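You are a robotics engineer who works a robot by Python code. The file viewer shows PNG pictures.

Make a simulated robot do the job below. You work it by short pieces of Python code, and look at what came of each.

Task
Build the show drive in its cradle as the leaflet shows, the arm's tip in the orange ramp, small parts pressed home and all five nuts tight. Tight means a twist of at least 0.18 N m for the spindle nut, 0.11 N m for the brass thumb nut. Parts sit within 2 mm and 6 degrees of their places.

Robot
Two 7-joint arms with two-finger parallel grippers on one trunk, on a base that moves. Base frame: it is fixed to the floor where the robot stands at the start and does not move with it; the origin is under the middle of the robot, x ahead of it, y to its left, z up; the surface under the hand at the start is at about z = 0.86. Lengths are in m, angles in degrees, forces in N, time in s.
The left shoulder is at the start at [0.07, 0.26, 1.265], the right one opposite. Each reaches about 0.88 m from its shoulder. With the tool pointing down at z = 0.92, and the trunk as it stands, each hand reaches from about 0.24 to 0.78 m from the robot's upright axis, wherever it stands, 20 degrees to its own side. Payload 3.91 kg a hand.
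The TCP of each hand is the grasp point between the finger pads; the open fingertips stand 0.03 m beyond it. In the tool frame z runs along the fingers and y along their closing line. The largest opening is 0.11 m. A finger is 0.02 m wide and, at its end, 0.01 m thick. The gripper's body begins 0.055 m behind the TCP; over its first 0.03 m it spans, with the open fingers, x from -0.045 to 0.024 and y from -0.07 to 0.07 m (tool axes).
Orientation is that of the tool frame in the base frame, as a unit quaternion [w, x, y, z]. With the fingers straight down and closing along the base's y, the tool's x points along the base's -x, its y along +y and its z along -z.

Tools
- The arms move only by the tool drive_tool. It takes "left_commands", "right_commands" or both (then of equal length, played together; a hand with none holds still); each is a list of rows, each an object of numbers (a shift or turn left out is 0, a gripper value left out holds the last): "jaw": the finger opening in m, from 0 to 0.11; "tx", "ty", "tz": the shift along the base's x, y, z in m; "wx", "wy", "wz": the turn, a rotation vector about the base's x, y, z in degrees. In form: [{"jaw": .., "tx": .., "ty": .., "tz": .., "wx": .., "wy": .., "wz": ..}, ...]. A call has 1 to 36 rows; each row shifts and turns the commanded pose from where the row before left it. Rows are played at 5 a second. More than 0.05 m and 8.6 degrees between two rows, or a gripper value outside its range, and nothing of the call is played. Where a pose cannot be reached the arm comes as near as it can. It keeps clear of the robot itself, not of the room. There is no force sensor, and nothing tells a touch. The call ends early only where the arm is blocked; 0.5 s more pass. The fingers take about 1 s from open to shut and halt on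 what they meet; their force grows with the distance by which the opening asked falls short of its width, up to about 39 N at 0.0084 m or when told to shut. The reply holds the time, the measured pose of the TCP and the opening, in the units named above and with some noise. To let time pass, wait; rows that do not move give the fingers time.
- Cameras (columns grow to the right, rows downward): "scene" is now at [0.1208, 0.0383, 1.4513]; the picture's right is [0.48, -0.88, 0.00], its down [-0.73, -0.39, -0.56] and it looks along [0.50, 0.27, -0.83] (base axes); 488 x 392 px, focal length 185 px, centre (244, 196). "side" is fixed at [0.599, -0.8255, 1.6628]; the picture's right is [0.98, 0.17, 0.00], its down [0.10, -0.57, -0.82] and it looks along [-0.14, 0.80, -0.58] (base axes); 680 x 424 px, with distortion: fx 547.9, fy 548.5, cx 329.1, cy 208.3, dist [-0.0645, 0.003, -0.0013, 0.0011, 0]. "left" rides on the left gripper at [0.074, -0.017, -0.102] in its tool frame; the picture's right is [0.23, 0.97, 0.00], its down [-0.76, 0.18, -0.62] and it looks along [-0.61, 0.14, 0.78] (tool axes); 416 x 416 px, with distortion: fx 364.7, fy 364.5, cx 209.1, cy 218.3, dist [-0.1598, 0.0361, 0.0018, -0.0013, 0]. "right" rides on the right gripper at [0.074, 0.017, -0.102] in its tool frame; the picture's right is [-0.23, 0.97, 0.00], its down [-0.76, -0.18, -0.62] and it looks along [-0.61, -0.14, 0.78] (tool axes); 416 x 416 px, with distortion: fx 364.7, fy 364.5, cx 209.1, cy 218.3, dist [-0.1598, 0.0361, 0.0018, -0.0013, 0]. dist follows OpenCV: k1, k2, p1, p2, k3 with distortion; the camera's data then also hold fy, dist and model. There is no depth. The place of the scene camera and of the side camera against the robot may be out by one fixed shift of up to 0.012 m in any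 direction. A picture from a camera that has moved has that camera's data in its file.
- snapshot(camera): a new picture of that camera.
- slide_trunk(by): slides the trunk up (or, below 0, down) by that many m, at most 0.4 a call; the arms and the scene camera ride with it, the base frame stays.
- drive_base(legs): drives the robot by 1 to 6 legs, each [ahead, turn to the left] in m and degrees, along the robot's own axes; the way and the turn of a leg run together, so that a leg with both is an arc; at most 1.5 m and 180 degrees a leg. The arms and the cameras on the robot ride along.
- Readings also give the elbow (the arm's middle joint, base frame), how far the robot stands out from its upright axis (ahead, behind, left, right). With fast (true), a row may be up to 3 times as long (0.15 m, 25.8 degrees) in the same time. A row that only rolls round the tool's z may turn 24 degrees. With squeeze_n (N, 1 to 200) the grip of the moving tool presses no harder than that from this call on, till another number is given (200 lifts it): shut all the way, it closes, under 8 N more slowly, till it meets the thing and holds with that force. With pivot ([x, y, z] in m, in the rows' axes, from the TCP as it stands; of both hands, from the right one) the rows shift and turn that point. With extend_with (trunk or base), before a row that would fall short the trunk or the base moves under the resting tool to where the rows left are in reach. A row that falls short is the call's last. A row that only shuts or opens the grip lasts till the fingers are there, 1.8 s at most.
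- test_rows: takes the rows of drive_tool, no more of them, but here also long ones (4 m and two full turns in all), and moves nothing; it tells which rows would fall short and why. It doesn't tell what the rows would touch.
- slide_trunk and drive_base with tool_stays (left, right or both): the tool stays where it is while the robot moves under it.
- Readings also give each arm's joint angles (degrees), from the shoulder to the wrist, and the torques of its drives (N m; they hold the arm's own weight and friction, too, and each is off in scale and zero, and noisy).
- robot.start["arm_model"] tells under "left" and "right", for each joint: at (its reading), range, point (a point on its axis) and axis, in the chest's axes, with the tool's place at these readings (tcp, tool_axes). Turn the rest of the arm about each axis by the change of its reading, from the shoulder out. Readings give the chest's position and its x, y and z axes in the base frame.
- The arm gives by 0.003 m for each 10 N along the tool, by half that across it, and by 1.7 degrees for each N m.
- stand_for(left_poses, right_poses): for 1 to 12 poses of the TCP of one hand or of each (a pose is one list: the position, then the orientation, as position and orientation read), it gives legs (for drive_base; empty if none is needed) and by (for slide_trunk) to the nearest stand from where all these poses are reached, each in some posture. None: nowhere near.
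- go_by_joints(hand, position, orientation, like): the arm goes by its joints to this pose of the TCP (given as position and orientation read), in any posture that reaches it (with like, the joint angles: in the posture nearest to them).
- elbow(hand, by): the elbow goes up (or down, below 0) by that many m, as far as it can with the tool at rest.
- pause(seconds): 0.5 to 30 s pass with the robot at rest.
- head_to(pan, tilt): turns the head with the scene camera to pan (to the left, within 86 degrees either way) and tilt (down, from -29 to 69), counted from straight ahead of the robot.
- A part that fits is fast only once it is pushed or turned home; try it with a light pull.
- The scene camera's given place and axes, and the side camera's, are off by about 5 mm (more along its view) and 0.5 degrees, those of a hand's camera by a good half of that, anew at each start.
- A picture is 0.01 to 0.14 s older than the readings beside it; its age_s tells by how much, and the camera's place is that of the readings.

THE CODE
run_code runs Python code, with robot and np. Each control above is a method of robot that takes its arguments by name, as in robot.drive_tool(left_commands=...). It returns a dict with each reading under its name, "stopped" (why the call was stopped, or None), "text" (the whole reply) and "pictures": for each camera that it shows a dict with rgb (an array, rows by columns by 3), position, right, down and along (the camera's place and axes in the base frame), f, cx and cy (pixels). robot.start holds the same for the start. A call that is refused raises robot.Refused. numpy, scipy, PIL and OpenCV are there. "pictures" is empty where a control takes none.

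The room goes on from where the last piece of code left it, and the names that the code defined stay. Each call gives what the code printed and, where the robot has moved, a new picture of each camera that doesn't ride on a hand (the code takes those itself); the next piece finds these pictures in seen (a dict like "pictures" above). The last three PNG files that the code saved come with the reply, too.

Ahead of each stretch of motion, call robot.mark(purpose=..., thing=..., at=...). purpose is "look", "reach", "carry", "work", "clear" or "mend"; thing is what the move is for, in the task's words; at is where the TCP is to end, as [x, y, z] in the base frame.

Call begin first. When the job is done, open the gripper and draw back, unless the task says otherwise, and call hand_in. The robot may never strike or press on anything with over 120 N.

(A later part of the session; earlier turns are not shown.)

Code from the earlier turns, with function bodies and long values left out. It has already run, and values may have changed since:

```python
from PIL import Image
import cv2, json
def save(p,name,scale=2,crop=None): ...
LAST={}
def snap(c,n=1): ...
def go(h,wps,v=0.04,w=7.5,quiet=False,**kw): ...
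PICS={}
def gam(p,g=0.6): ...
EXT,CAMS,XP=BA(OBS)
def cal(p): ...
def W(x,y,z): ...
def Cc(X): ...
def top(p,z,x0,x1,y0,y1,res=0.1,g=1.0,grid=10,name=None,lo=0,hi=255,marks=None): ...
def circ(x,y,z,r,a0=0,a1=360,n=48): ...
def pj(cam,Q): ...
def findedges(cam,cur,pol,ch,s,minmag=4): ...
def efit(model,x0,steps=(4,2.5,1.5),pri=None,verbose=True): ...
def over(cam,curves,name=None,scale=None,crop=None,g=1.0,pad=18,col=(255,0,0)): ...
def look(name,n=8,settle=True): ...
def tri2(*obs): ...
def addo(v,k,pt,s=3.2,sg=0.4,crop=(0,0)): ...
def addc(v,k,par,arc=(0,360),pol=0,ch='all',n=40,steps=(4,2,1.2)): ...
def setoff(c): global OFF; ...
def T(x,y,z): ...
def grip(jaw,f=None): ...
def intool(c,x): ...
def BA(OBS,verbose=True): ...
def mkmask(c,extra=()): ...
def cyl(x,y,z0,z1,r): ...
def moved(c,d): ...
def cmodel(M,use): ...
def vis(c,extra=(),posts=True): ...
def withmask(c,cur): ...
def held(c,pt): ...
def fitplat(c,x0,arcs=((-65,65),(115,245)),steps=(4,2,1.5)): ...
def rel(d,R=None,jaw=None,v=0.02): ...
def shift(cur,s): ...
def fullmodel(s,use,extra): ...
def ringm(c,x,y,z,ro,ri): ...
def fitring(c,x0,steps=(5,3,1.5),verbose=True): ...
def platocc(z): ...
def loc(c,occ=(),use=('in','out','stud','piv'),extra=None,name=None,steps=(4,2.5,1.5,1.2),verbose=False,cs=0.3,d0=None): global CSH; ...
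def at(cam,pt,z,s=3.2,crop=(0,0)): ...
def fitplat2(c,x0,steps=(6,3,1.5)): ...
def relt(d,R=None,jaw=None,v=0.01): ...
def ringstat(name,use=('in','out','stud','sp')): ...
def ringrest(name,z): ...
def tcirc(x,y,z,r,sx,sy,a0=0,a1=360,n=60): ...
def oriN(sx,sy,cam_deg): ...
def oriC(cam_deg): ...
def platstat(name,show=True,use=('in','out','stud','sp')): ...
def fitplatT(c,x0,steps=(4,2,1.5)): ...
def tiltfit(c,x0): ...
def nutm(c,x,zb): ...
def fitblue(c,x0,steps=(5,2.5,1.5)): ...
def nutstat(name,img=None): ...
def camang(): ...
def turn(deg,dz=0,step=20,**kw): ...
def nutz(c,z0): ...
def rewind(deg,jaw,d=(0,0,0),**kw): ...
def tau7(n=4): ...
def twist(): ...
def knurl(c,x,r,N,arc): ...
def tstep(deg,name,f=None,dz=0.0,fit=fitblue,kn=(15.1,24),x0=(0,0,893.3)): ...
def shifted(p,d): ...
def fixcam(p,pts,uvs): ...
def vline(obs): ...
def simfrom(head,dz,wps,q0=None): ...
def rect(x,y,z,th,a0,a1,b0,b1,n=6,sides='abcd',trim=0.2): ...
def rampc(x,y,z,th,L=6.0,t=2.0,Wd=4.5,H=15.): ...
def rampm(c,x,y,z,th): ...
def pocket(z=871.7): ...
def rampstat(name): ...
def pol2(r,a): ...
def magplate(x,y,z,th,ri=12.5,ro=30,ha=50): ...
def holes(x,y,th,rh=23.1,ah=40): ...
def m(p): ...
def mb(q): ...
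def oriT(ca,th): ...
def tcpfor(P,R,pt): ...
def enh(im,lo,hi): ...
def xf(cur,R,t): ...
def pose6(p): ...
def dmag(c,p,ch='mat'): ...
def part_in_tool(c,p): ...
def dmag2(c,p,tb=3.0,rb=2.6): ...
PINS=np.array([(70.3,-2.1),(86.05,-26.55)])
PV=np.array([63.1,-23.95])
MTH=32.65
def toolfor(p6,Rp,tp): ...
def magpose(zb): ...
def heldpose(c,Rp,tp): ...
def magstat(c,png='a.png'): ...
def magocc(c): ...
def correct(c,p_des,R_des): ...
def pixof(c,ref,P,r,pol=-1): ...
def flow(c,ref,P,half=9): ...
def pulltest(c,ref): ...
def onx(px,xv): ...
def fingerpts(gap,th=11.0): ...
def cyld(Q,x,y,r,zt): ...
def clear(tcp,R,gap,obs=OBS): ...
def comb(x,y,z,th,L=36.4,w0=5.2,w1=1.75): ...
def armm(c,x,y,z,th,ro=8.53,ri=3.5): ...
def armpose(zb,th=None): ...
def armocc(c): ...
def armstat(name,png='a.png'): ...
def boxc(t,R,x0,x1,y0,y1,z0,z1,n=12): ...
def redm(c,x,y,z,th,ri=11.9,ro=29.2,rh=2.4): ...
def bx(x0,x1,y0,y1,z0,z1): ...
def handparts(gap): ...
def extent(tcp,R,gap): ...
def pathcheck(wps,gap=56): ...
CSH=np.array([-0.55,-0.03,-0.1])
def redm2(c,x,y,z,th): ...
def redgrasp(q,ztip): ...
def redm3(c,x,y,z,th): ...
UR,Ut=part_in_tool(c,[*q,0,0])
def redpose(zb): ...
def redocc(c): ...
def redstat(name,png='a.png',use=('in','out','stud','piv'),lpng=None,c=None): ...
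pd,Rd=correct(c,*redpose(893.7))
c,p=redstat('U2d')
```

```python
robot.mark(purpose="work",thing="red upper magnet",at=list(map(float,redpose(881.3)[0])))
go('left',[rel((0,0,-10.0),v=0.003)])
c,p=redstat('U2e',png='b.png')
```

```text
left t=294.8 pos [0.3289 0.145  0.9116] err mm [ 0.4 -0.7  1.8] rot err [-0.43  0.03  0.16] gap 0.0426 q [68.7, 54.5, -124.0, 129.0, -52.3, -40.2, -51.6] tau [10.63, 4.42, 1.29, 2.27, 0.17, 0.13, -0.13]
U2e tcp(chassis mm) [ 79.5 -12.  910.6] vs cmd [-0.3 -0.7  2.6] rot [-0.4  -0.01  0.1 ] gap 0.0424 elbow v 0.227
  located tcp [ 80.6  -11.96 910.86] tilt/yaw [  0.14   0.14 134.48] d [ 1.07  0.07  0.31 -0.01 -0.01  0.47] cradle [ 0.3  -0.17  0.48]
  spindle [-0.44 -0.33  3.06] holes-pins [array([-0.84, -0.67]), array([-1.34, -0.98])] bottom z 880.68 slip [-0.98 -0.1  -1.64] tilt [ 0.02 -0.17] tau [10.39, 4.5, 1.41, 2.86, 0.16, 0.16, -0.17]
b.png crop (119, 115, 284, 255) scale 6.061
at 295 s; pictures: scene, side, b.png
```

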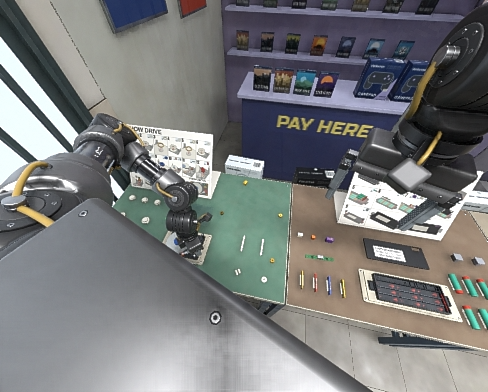

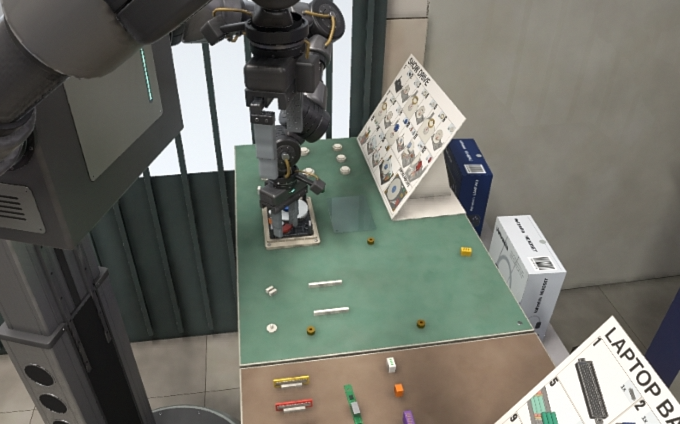

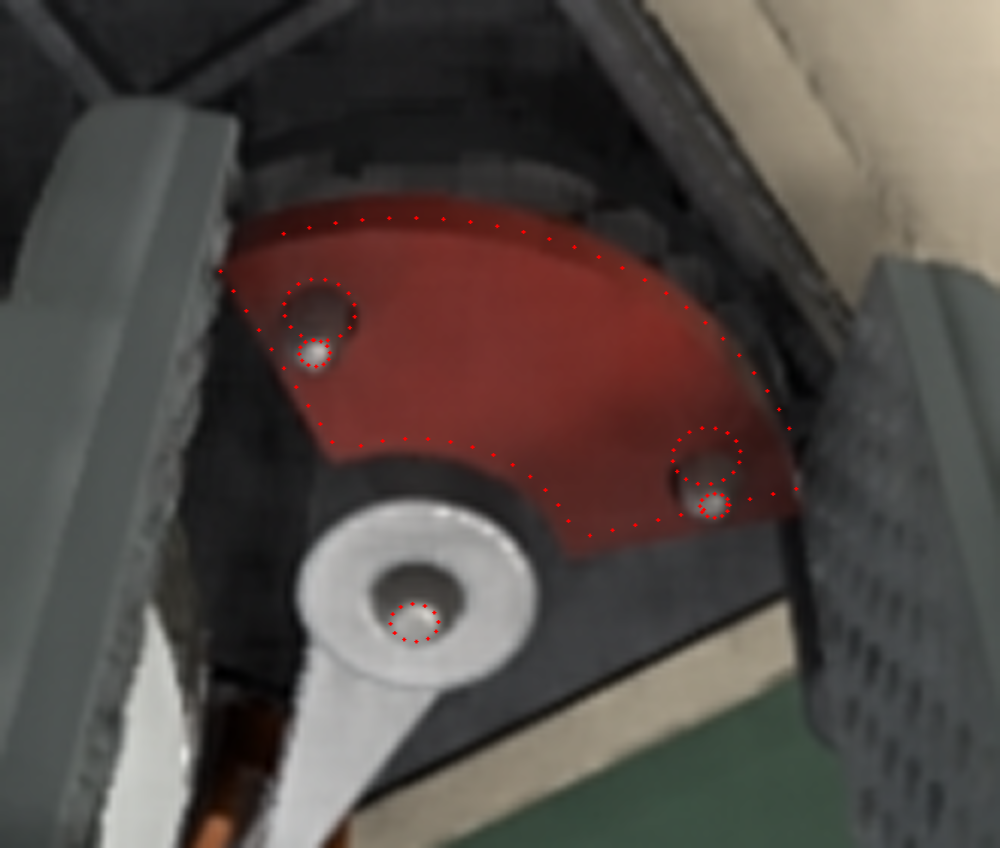

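```python
cc=dict(c);cc.pop('mask')
def redm4(c,x,y,z,th):
    L=redm3(c,x,y,z,th);return L[:4]
q=efit(lambda q:redm4(cc,*q),[PV[0],PV[1],885.6,MTH],steps=(2.5,1.5,1.2),pri=lambda y:np.r_[(y[:2]-PV)/0.3]);over(c,[e[1] for e in redm3(cc,*q)],'b.png',pad=35)
go('left',[rel((0,0,4.2),v=0.0025)])
c=look('U2f');pulltest(c,CAMS['U2e']);print('magnet',flow(c,CAMS['U2e'],(80,-14,885),14))
Image.fromarray(np.hstack([cv2.resize(k['rgb'][110:260,140:280],None,fx=4,fy=4,interpolation=cv2.INTER_CUBIC) for k in(CAMS['U2e'],c)])).save('a.png')
```

```text
fit [ 62.53 -23.69 887.23  30.85] sd [0.13 0.14 0.29 0.21] n [19, 12, 9, 7] med px [0.13, 0.12, 0.11, 0.34]
b.png crop (120, 117, 284, 241) scale 6.098
left t=295.9 pos [0.3289 0.1451 0.9115] err mm [ 0.4 -0.6 -2.5] rot err [-0.54  0.05  0.05] gap 0.0424 q [68.7, 54.5, -124.0, 129.1, -52.4, -40.1, -51.5] tau [13.52, 5.91, 2.84, 3.65, -0.06, -0.1, -0.26]
U2f tcp(chassis mm) [ 79.4 -11.8 910.8] vs cmd [-0.2 -0.5 -1.4] rot [-0.51  0.06  0.01] gap 0.0424 elbow v 0.227
pivot top [0. 0.] 0.99 per mm slide [ 0.1  -1.44]
stud near [0. 0.] 0.97 per mm slide [-0.31 -1.67]
stud far [0.25 0.25] 0.98 per mm slide [ 0.64 -0.84]
ramp [0. 0.] 1.0 per mm slide [ 0.18 -1.36]
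cradle screw near [ 0.   -0.25] 0.97 per mm slide [-0.45 -1.1 ]
cradle screw far [0. 0.] 1.0 per mm slide [ 0.17 -0.07]
magnet ((np.float64(0.25), np.float64(0.0)), 0.99)
at 296 s; pictures: scene, side, b.png, a.png
```

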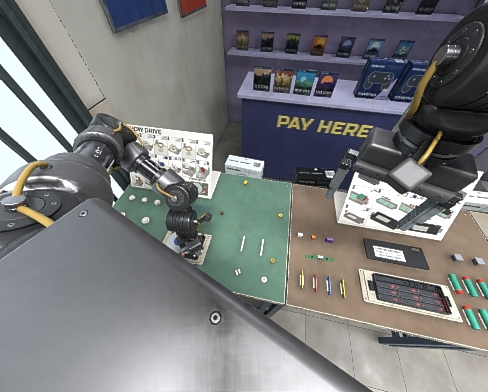

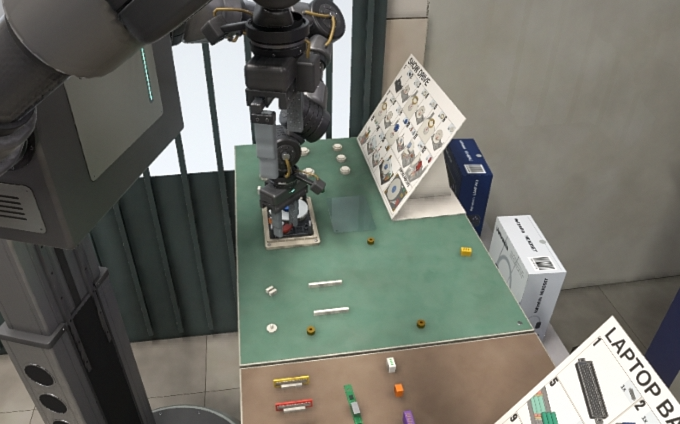

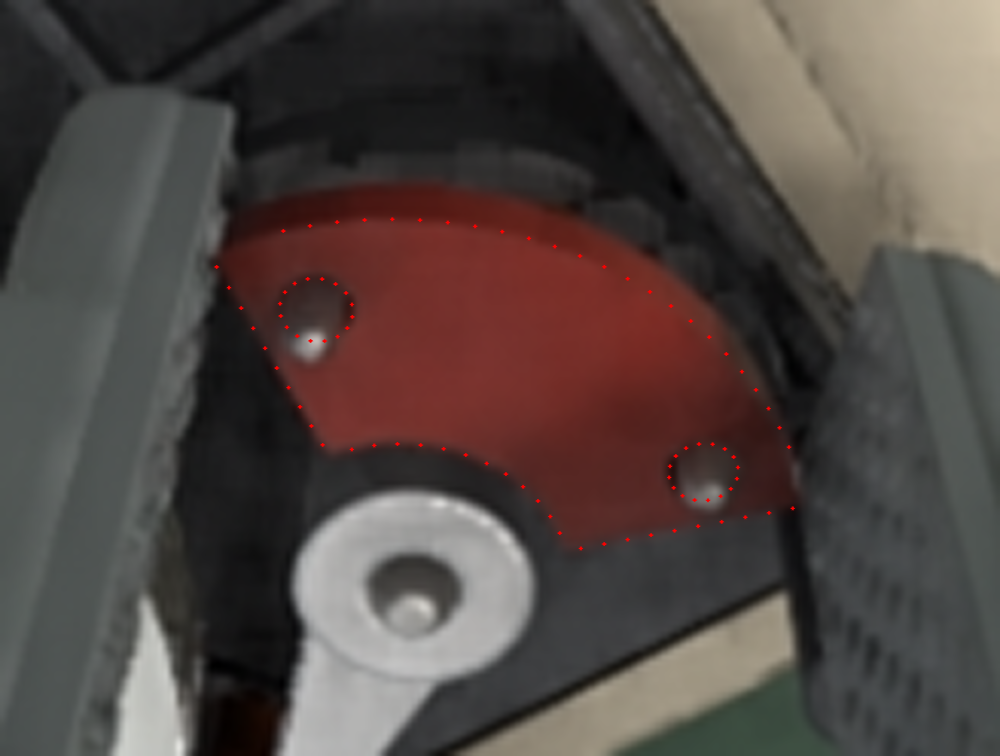

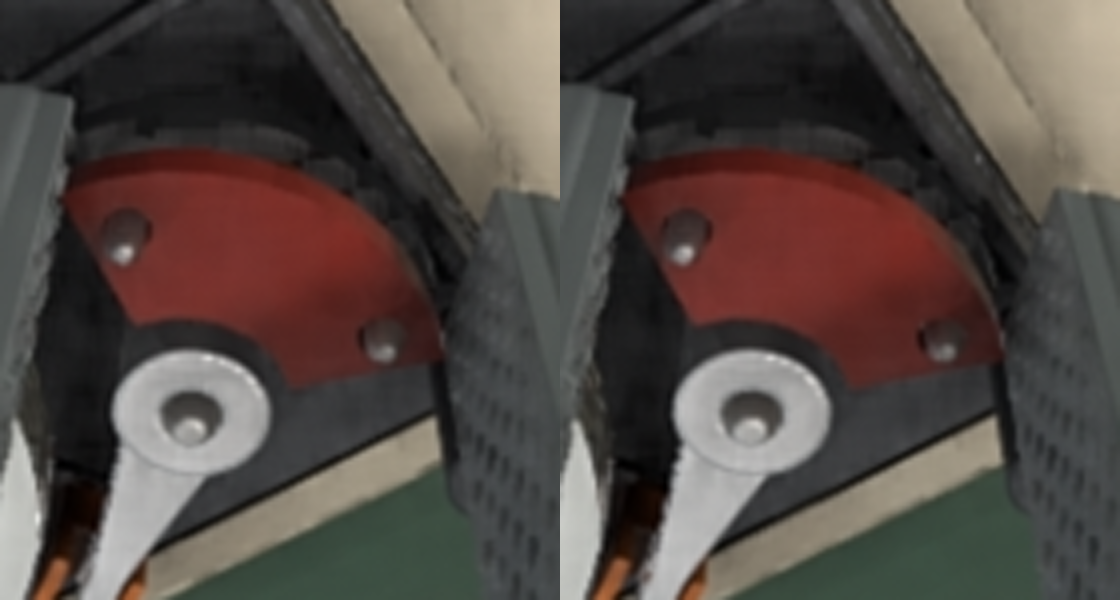

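```python
go('left',[rel((0,0,-1.0),v=0.002)],quiet=True)
grip(0.0465,200)
def redfit(c,png='a.png'):
    cc=dict(c);cc.pop('mask',None)
    def m(q):
        R,t=pose6(q);L=redm3(cc,0,0,0,0)[:4]+[(cc,circ(*h,0,2.35,-55,55,8),1,'r') for h in holes(0,0,0,23.05,39.1)]
        return [(cc,xf(cu,R,t),pl,ch) for _,cu,pl,ch in L]
    def pri(q):
        h=holes(q[0],q[1],q[3],23.05,39.1);return np.r_[(h[0]-PINS[0])/0.12,(h[1]-PINS[1])/0.12,q[4:]/3]
    q=efit(m,[PV[0],PV[1],886.3,MTH,0,0],steps=(3,1.5,1.2),pri=pri);R,t=pose6(q)
    print('top z at holes',[round(float((R@np.r_[h,0]+t)[2]),2) for h in holes(0,0,0,23.05,39.1)])
    over(c,[e[1] for e in m(q)]+[circ(x_,y_,891.2,1.0,n=12) for x_,y_ in PINS],png,pad=25);return q
redfit(CAMS['U2e'],'b.png')
c=look('U2g');c=loc(c,[cyl(0,0,873,885.4,47.5),redocc(c)],cs=0.5);CAMS['U2g']=c;q=redfit(c)
```

```text
left t=297.7 pos [0.3286 0.145  0.9115] err mm [ 0.1 -0.7 -1.5] rot err [-0.54  0.05  0.05] gap 0.0463 q [68.6, 54.6, -123.9, 129.0, -52.4, -40.1, -51.6] tau [11.98, 4.99, 2.18, 3.54, 0.17, -0.14, -0.04]
fit [ 62.91 -22.74 888.34  29.61   1.63  -0.16] sd [0.1  0.21 0.27 0.4  0.55 0.47] n [18, 12, 10, 6, 8, 1] med px [0.14, 0.11, 0.08, 0.44, 0.46, 1.0]
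top z at holes [888.98, 888.3]
b.png crop (130, 127, 274, 231) scale 6.944
U2g tcp(chassis mm) [ 79.3 -12.2 910.4] vs cmd [-0.5 -0.5 -0.8] rot [-0.52  0.06  0.  ] gap 0.0463 elbow v 0.226
  located tcp [ 80.54 -12.17 910.76] tilt/yaw [  0.28   0.16 134.5 ] d [ 1.21 -0.    0.35 -0.   -0.    0.59] cradle [ 0.37 -0.27  0.54]
fit [ 62.39 -23.7  887.17  30.63   0.35   0.58] sd [0.1  0.11 0.18 0.28 0.37 0.44] n [16, 12, 10, 9, 8, 3] med px [0.13, 0.05, 0.01, 0.24, 0.45, 0.5]
top z at holes [887.22, 886.91]
a.png crop (129, 127, 273, 231) scale 6.944
at 298 s; pictures: scene, side, b.png, a.png
```

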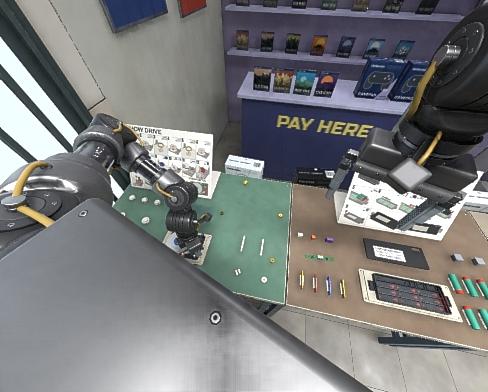

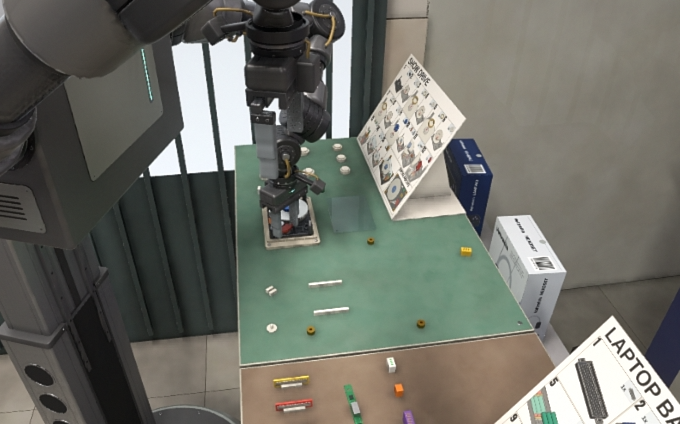

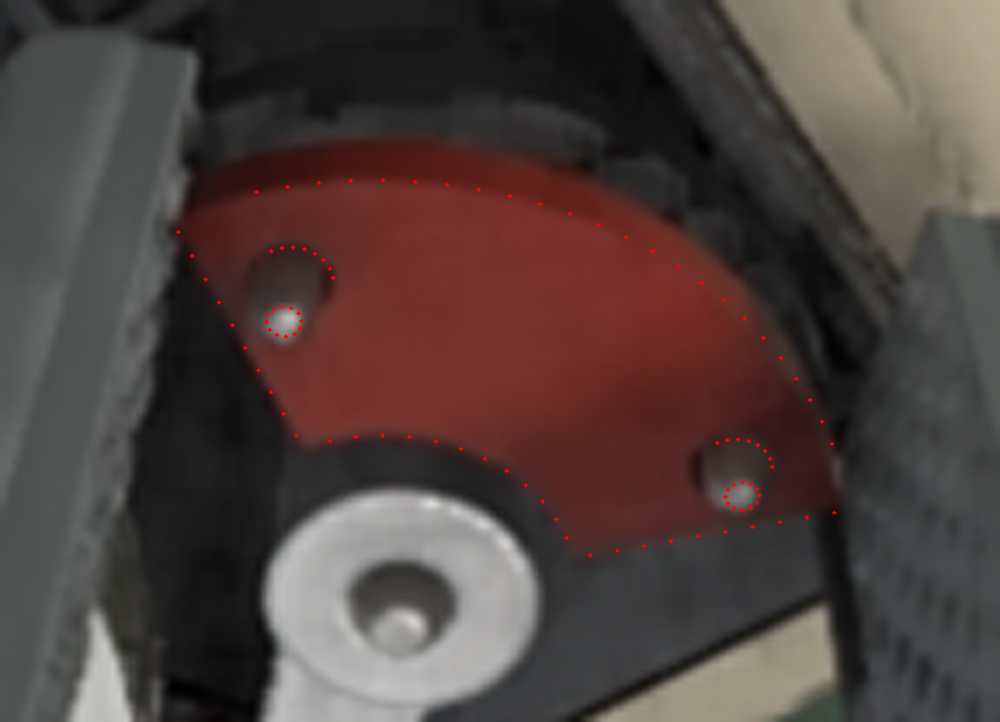

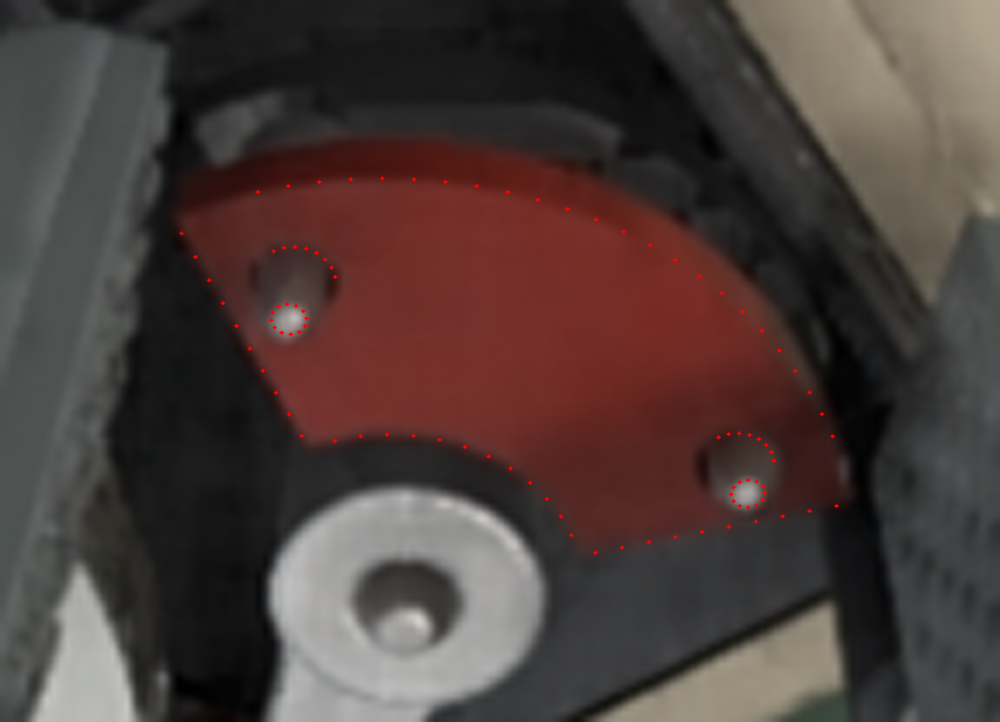

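```python
ims=[]
for k in ['U2a','U2g']:
    cc=CAMS[k];L=[circ(*PV,873.3,29.2,MTH-50,MTH+50,40),circ(*PV,869.3,29.2,MTH-50,MTH+50,40)]+[circ(*h,881.3,4.05,n=24) for h in PINS]+[circ(*h,891.2,1.0,n=10) for h in PINS]
    u=pj(cc,np.array([[80,-14,880.]]))[0].astype(int)
    ims.append(over(cc,L,None,crop=(u[0]-65,u[1]-45,u[0]+65,u[1]+35),scale=9,g=0.55))
Image.fromarray(np.vstack(ims)).save('a.png')
save(np.ascontiguousarray(CAMS['L0']['rgb'][::-1,::-1]),'b.png',10,crop=(95,135,205,265))
Sn=snap('side',16);save(Sn,'c.png',16,crop=(262,200,322,250))
```

```text
at 298 s; pictures: a.png, b.png, c.png
```

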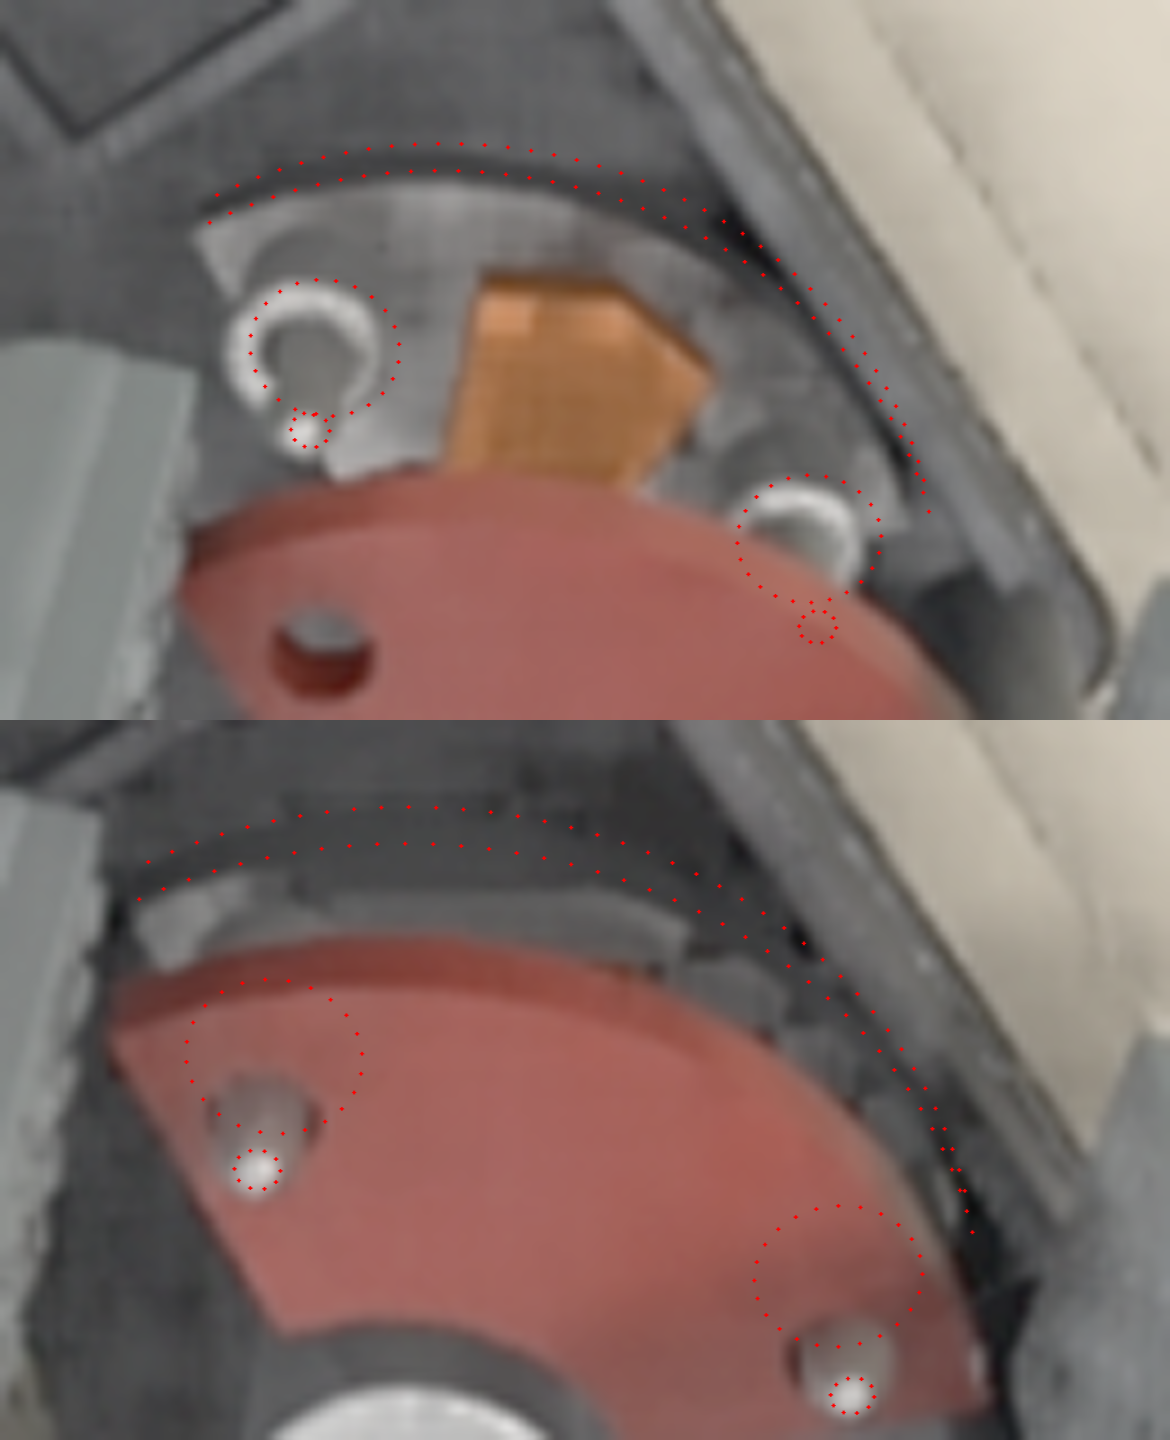

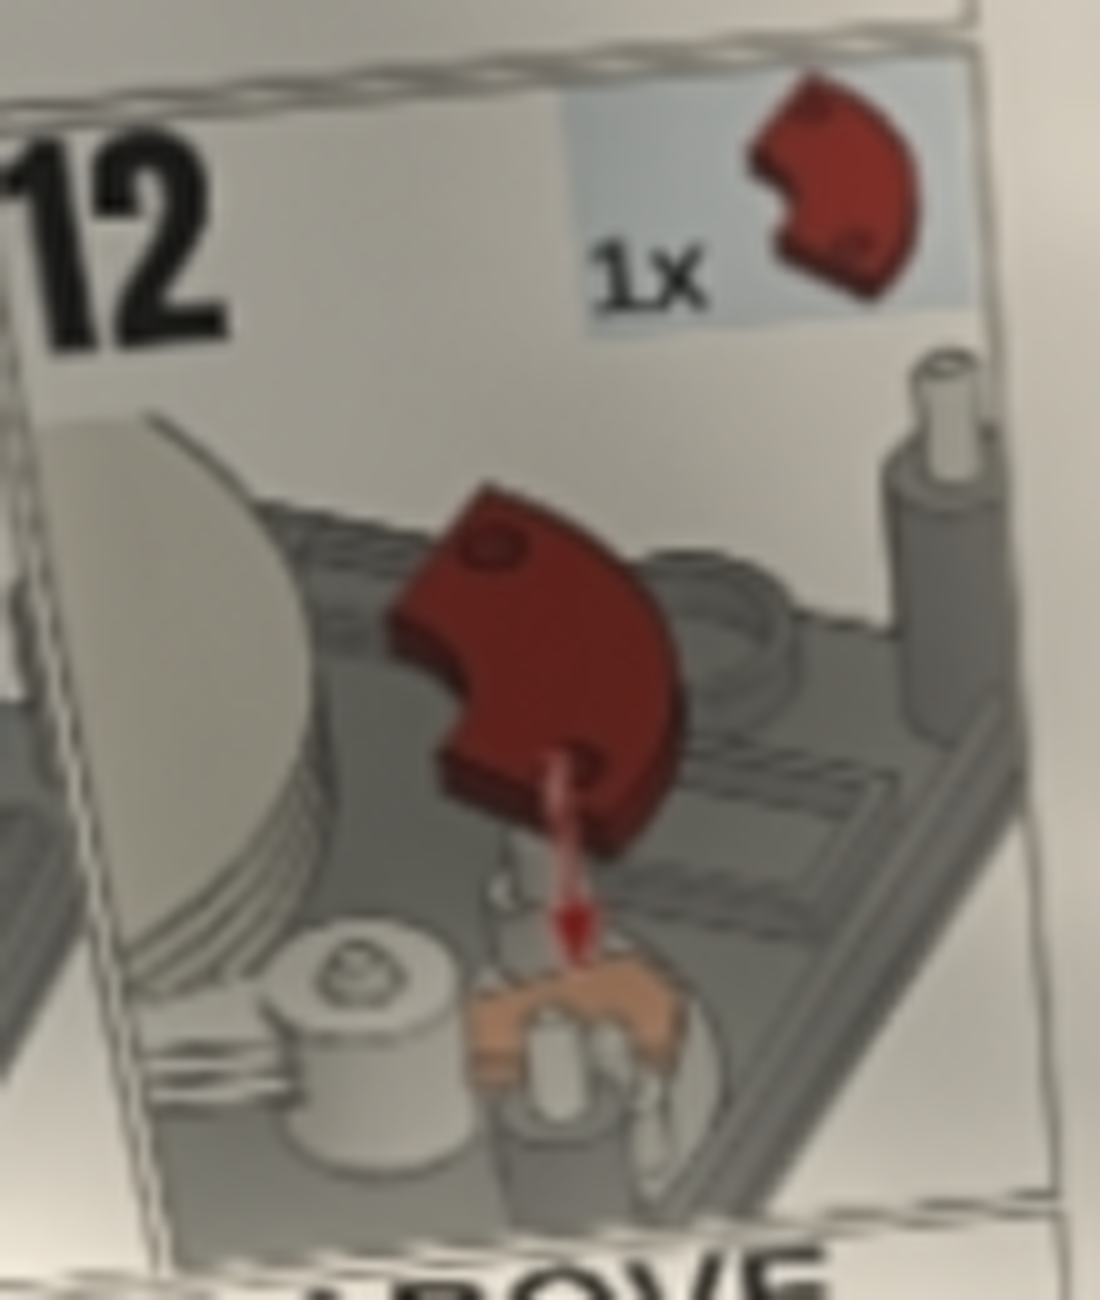

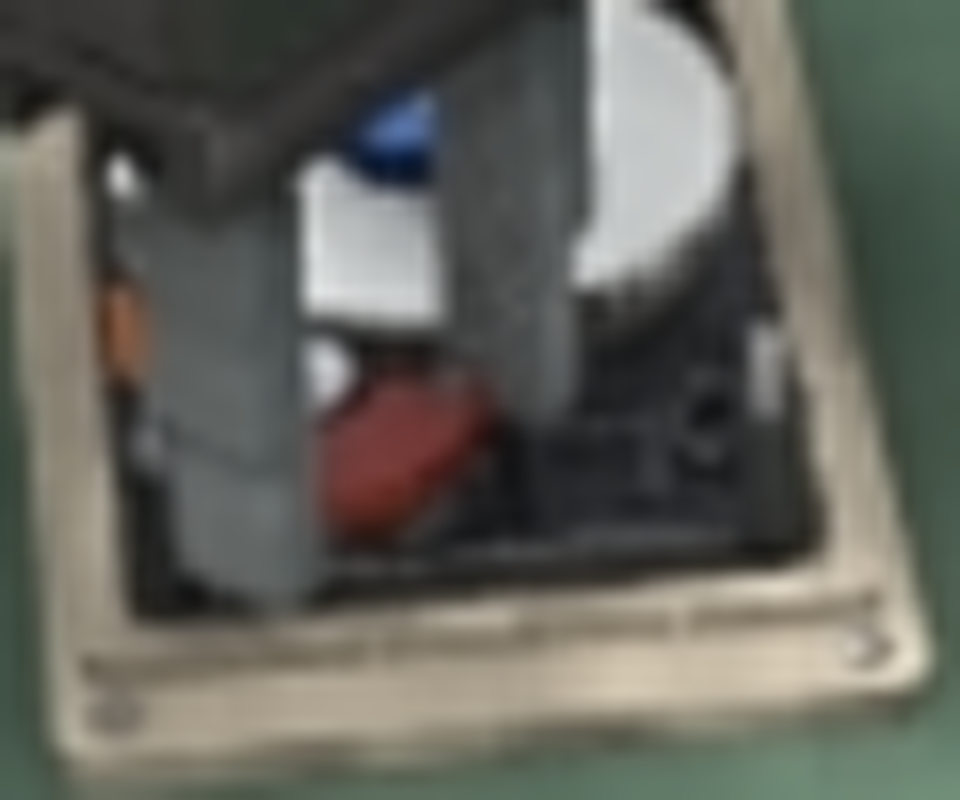

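```python
robot.mark(purpose="work",thing="red upper magnet",at=list(map(float,W(80.5,-12.2,915.3))))
go('left',[rel((0,0,14),v=0.007)],quiet=True)
c=look('U2h',settle=False);c=loc(c,[cyl(0,0,873,885.4,47.5),redocc(CAMS['U2e'])],cs=0.5);CAMS['U2h']=c;q=redfit(c,'b.png')
grip(0.0,20)
t=Cc(c['tcp'][0])[0];d=np.array([80.3,-12.5,917.8])-t;print(d)
go('left',[rel(d,v=0.003)])
c=look('U2i');c=loc(c,[cyl(0,0,873,885.4,47.5),redocc(CAMS['U2e'])],cs=0.5,name='a.png');CAMS['U2i']=c;print(LAST['left_joint torques'])
```

```text
U2h tcp(chassis mm) [ 79.9 -11.6 924.2] vs cmd [ 0.1 -0.9 -1. ] rot [-0.52  0.07  0.05] gap 0.0463 elbow v 0.226
  located tcp [ 80.75 -12.29 924.11] tilt/yaw [  0.27   0.21 134.48] d [ 0.9  -0.66 -0.11 -0.02 -0.05  0.52] cradle [ 0.31 -0.29  0.5 ]
fit [ 62.12 -23.59 886.92  30.03   0.53   0.69] sd [0.11 0.11 0.19 0.31 0.38 0.51] n [16, 12, 10, 10, 8, 1] med px [0.1, 0.1, 0.08, 0.12, 0.3, 0.73]
top z at holes [887.02, 886.61]
b.png crop (132, 112, 270, 213) scale 7.246
left t=301.2 pos [0.3299 0.1446 0.9259] err mm [ 1.4 -1.1 -1.1] rot err [-0.62  0.19  0.16] gap 0.0001 q [70.5, 54.9, -123.8, 131.3, -54.8, -39.6, -49.0] tau [11.97, 5.43, 2.23, 3.14, 0.09, -0.05, -0.05]
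[-0.45457437 -0.20983505 -6.30928724]
left t=302.1 pos [0.3291 0.145  0.9206] err mm [ 0.9 -1.1 -0.1] rot err [-0.62  0.19  0.16] gap 0.0001 q [69.5, 54.9, -123.6, 130.3, -53.8, -39.9, -50.4] tau [11.58, 5.76, 2.45, 2.94, 0.18, -0.01, -0.1]
U2i tcp(chassis mm) [ 79.3 -11.4 918.8] vs cmd [ 0.5 -0.7 -0. ] rot [-0.61  0.17  0.08] gap 0.0001 elbow v 0.228
  located tcp [ 79.84 -12.15 917.77] tilt/yaw [  0.4    0.16 133.99] d [ 0.49 -0.74 -1.07  0.01 -0.02 -0.  ] cradle [-0.09  0.18  0.07]
a.png crop (0, 0, 416, 300) scale 3
[12.78, 5.35, 2.33, 3.46, 0.07, -0.04, 0.0]
at 303 s; pictures: scene, side, b.png, a.png
```

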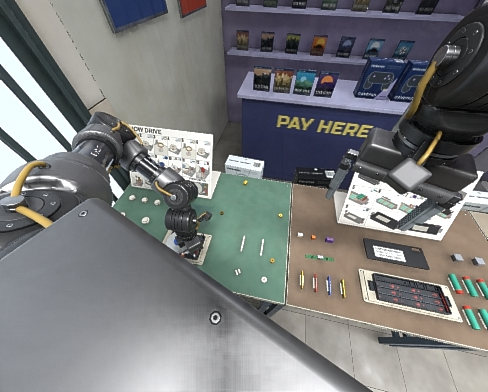

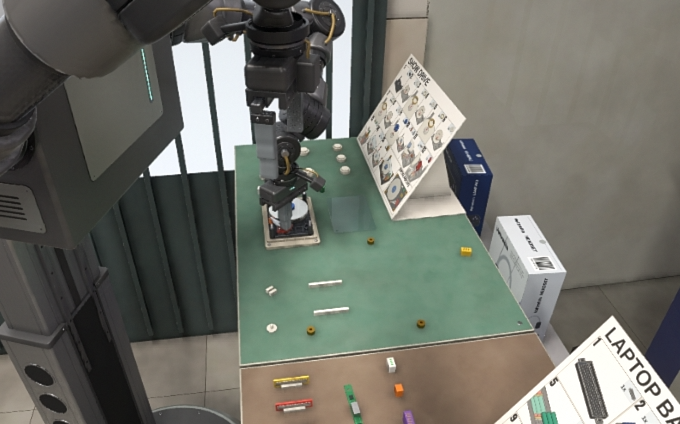

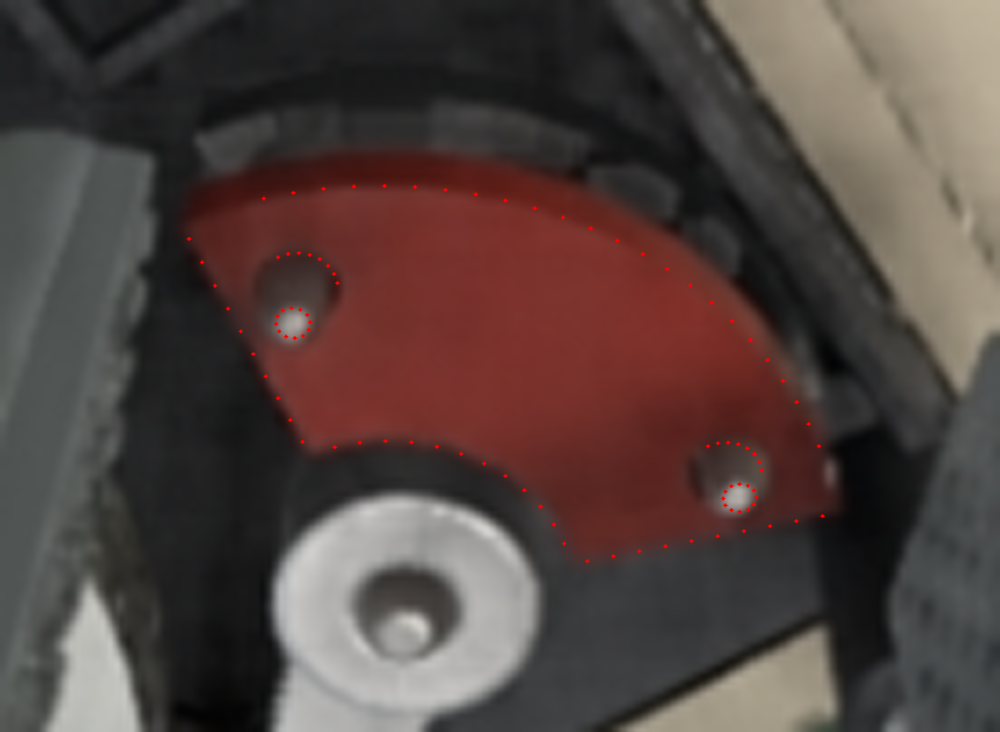

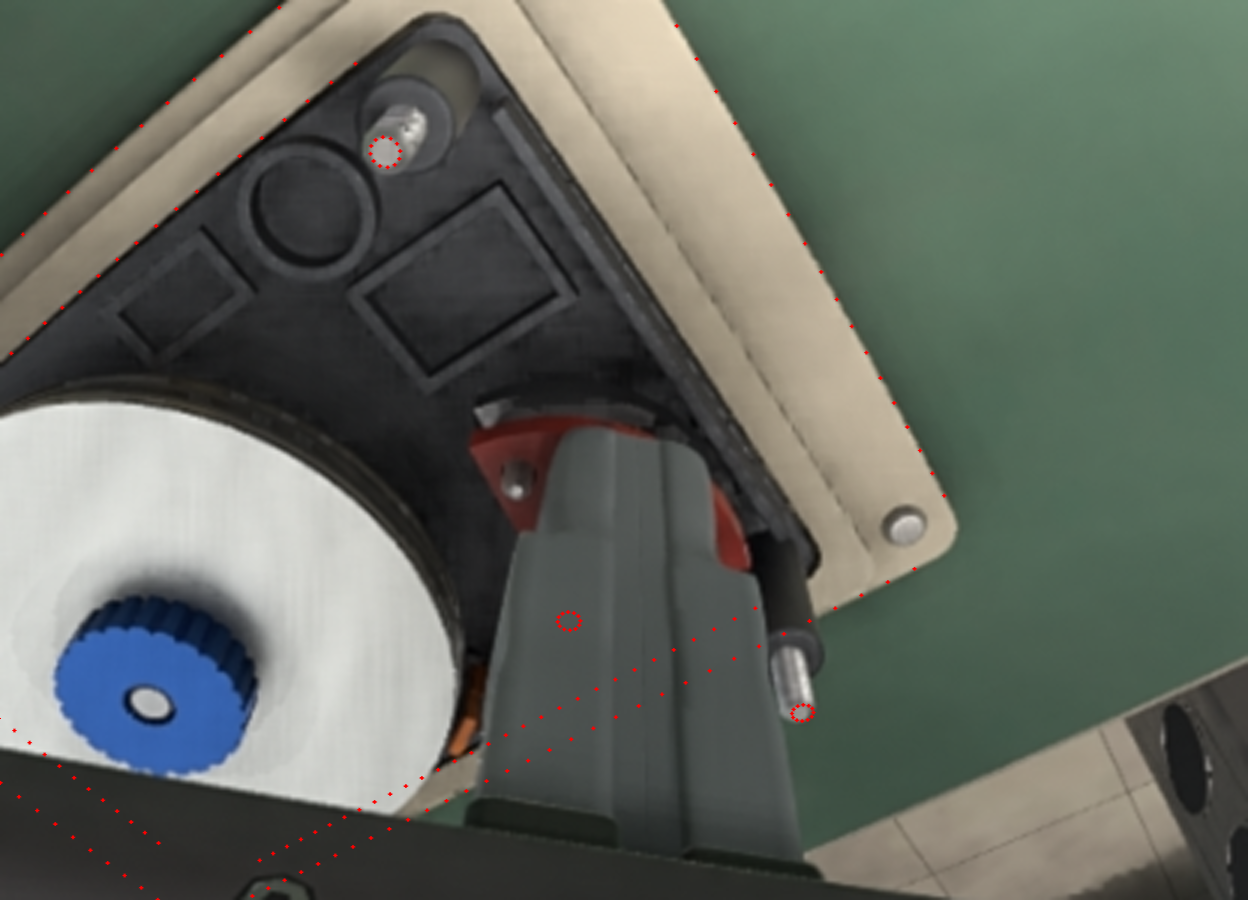

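```python
for nm,dz in[('U2j',-3.5),('U2k',-5.0)]:
    go('left',[rel((0,0,dz),v=0.002)],quiet=True)
    c=look(nm);c=loc(c,[cyl(0,0,873,885.4,47.5),redocc(CAMS['U2e'])],cs=0.5);CAMS[nm]=c;print('  tips z',held(c,(0,0,30))[2].round(2),LAST['left_joint torques'])
    print('  flow: magnet corner',flow(c,CAMS['U2i'],(67,3,885),7),'floor',flow(c,CAMS['U2i'],(64,13,872),7),'per mm',(pj(c,np.array([[67,3,884.]]))-pj(c,np.array([[67,3,885.]])))[0].round(2))
Image.fromarray(np.hstack([cv2.resize(gam(CAMS[k],0.6)[120:185,145:200],None,fx=8,fy=8,interpolation=cv2.INTER_CUBIC) for k in('U2i','U2j','U2k')])).save('a.png')
```

```text
U2j tcp(chassis mm) [ 78.9 -11.7 918.7] vs cmd [ 0.1 -0.3  3.4] rot [-0.38  0.13  0.04] gap 0.0001 elbow v 0.228
  located tcp [ 79.79 -12.07 917.69] tilt/yaw [  0.22   0.02 133.89] d [ 0.88 -0.36 -1.04  0.01 -0.01 -0.06] cradle [-0.24  0.36 -0.07]
  tips z 887.69 [10.11, 4.7, 1.59, 1.99, 0.28, -0.02, -0.09]
  flow: magnet corner ((np.float64(0.0), np.float64(0.0)), 0.99) floor ((np.float64(0.25), np.float64(0.25)), 0.98) per mm [ 0.24 -1.13]
U2k tcp(chassis mm) [ 79.3 -11.5 918.6] vs cmd [ 0.5 -0.7  8.2] rot [-0.12 -0.06  0.02] gap 0.0001 elbow v 0.225
  located tcp [ 79.98 -12.16 917.7 ] tilt/yaw [ -0.08  -0.04 133.84] d [ 0.64 -0.71 -0.89  0.    0.   -0.09] cradle [-0.21  0.5  -0.12]
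  tips z 887.7 [7.32, 3.66, 0.12, -0.08, 0.71, 0.13, -0.08]
  flow: magnet corner ((np.float64(0.0), np.float64(0.0)), 0.99) floor ((np.float64(0.25), np.float64(0.25)), 0.98) per mm [ 0.25 -1.12]
at 305 s; pictures: scene, side, a.png
```

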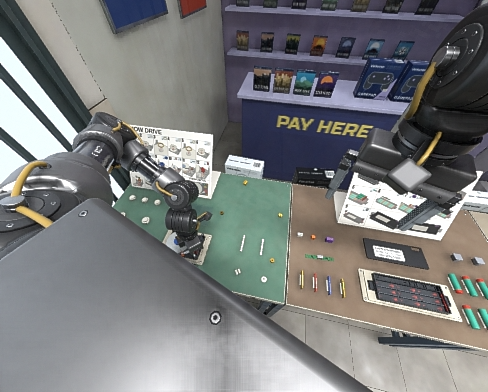

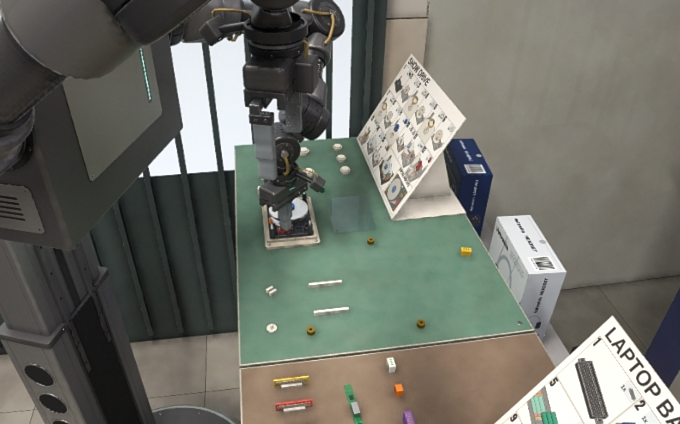

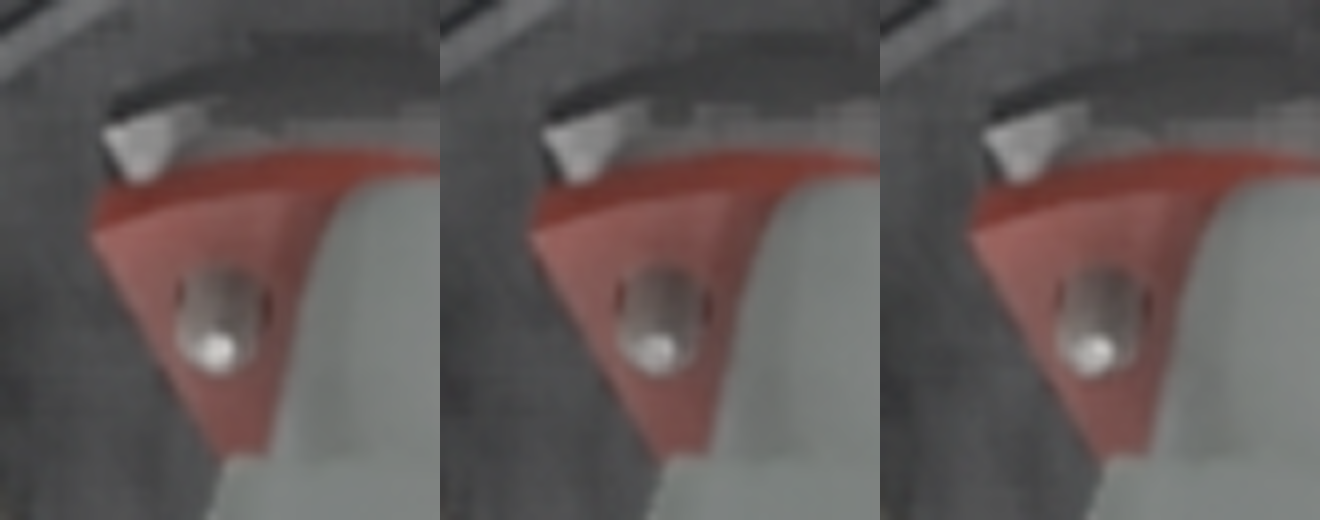

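```python
go('left',[rel((0,0,9.5),v=0.005)],quiet=True)
c3=cal(PICS['A3']);CS_=CSH.copy();CSH=np.array([-0.1,0.5,0.0]);c3=moved(c3,[0.4,-0.7,-0.3,0,0,0]);CSH=CS_
# re-centre A3 on the hub's pin and pin A
def shiftfit(c,pts):
    cc=dict(c);cc.pop('mask',None);o=[]
    for (x,y,z,r) in pts: o.append(efit(lambda p:[(cc,circ(p[0],p[1],z,p[2],n=16),-1,'g')],[x,y,r],steps=(3,1.5),verbose=False)[:2]-[x,y])
    return np.array(o)
print(shiftfit(c3,[(*PINS[0],891.2,0.9),(0,0,892.8,3.0)]))
rows=[]
for cc in[c3,CAMS['U2a']]:
    rows.append(np.hstack([top(cc,z,62,95,-33,4,res=0.08,grid=5,g=0.6,marks=[circ(*h,z,4.05,n=40)[0] for h in PINS])[:460,:410] for z in(879,881.3,883.3)]))
Image.fromarray(np.vstack(rows)).save('a.png')
```

```text
[[-0.16882251 -0.12250922]
 [-0.23561177  0.44381248]]
at 306 s; pictures: scene, side, a.png
```

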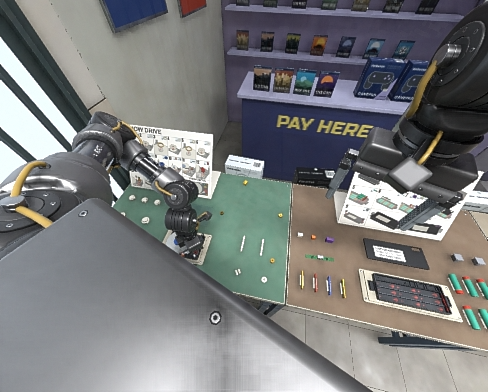

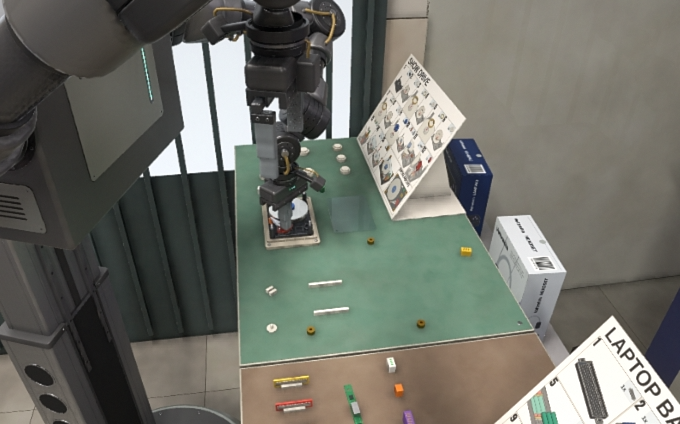

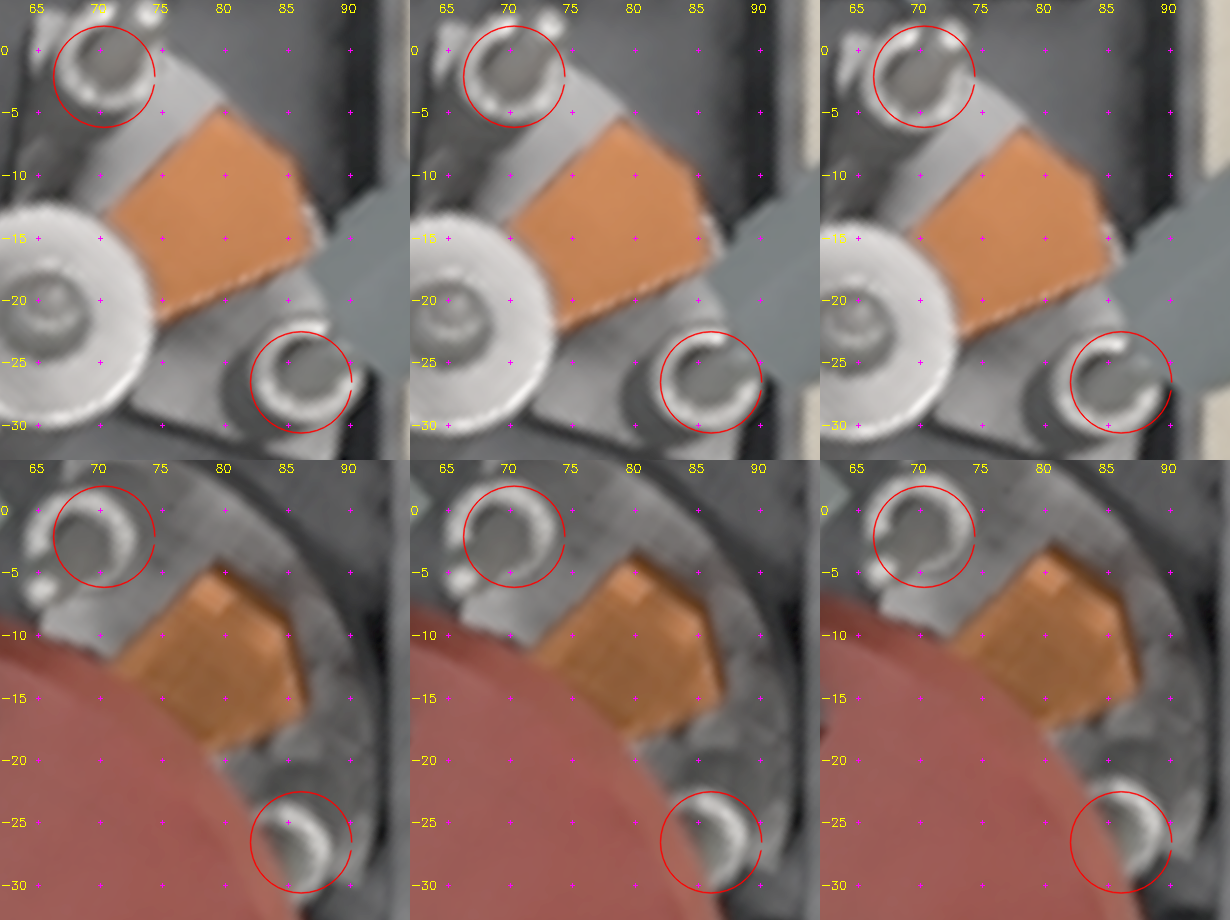

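```python
rows=[]
for z in(872.3,874.3,876.3):
    rows.append(np.hstack([top(CAMS[k],z,182,214,370,402,res=0.1,grid=5)[:320,:320] for k in['L0','M1a','M1b','M1e']]))
Image.fromarray(np.vstack(rows)).save('a.png')
rows=[]
for k in['U2b','M2d','V2b','R2g']:
    rows.append(top(CAMS[k],872.3,28,98,6,52,res=0.1,grid=5,g=0.6,hi=200)[:460,:700])
Image.fromarray(np.vstack([np.hstack(rows[:2]),np.hstack(rows[2:])])).save('b.png')
```

```text
at 306 s; pictures: a.png, b.png
```

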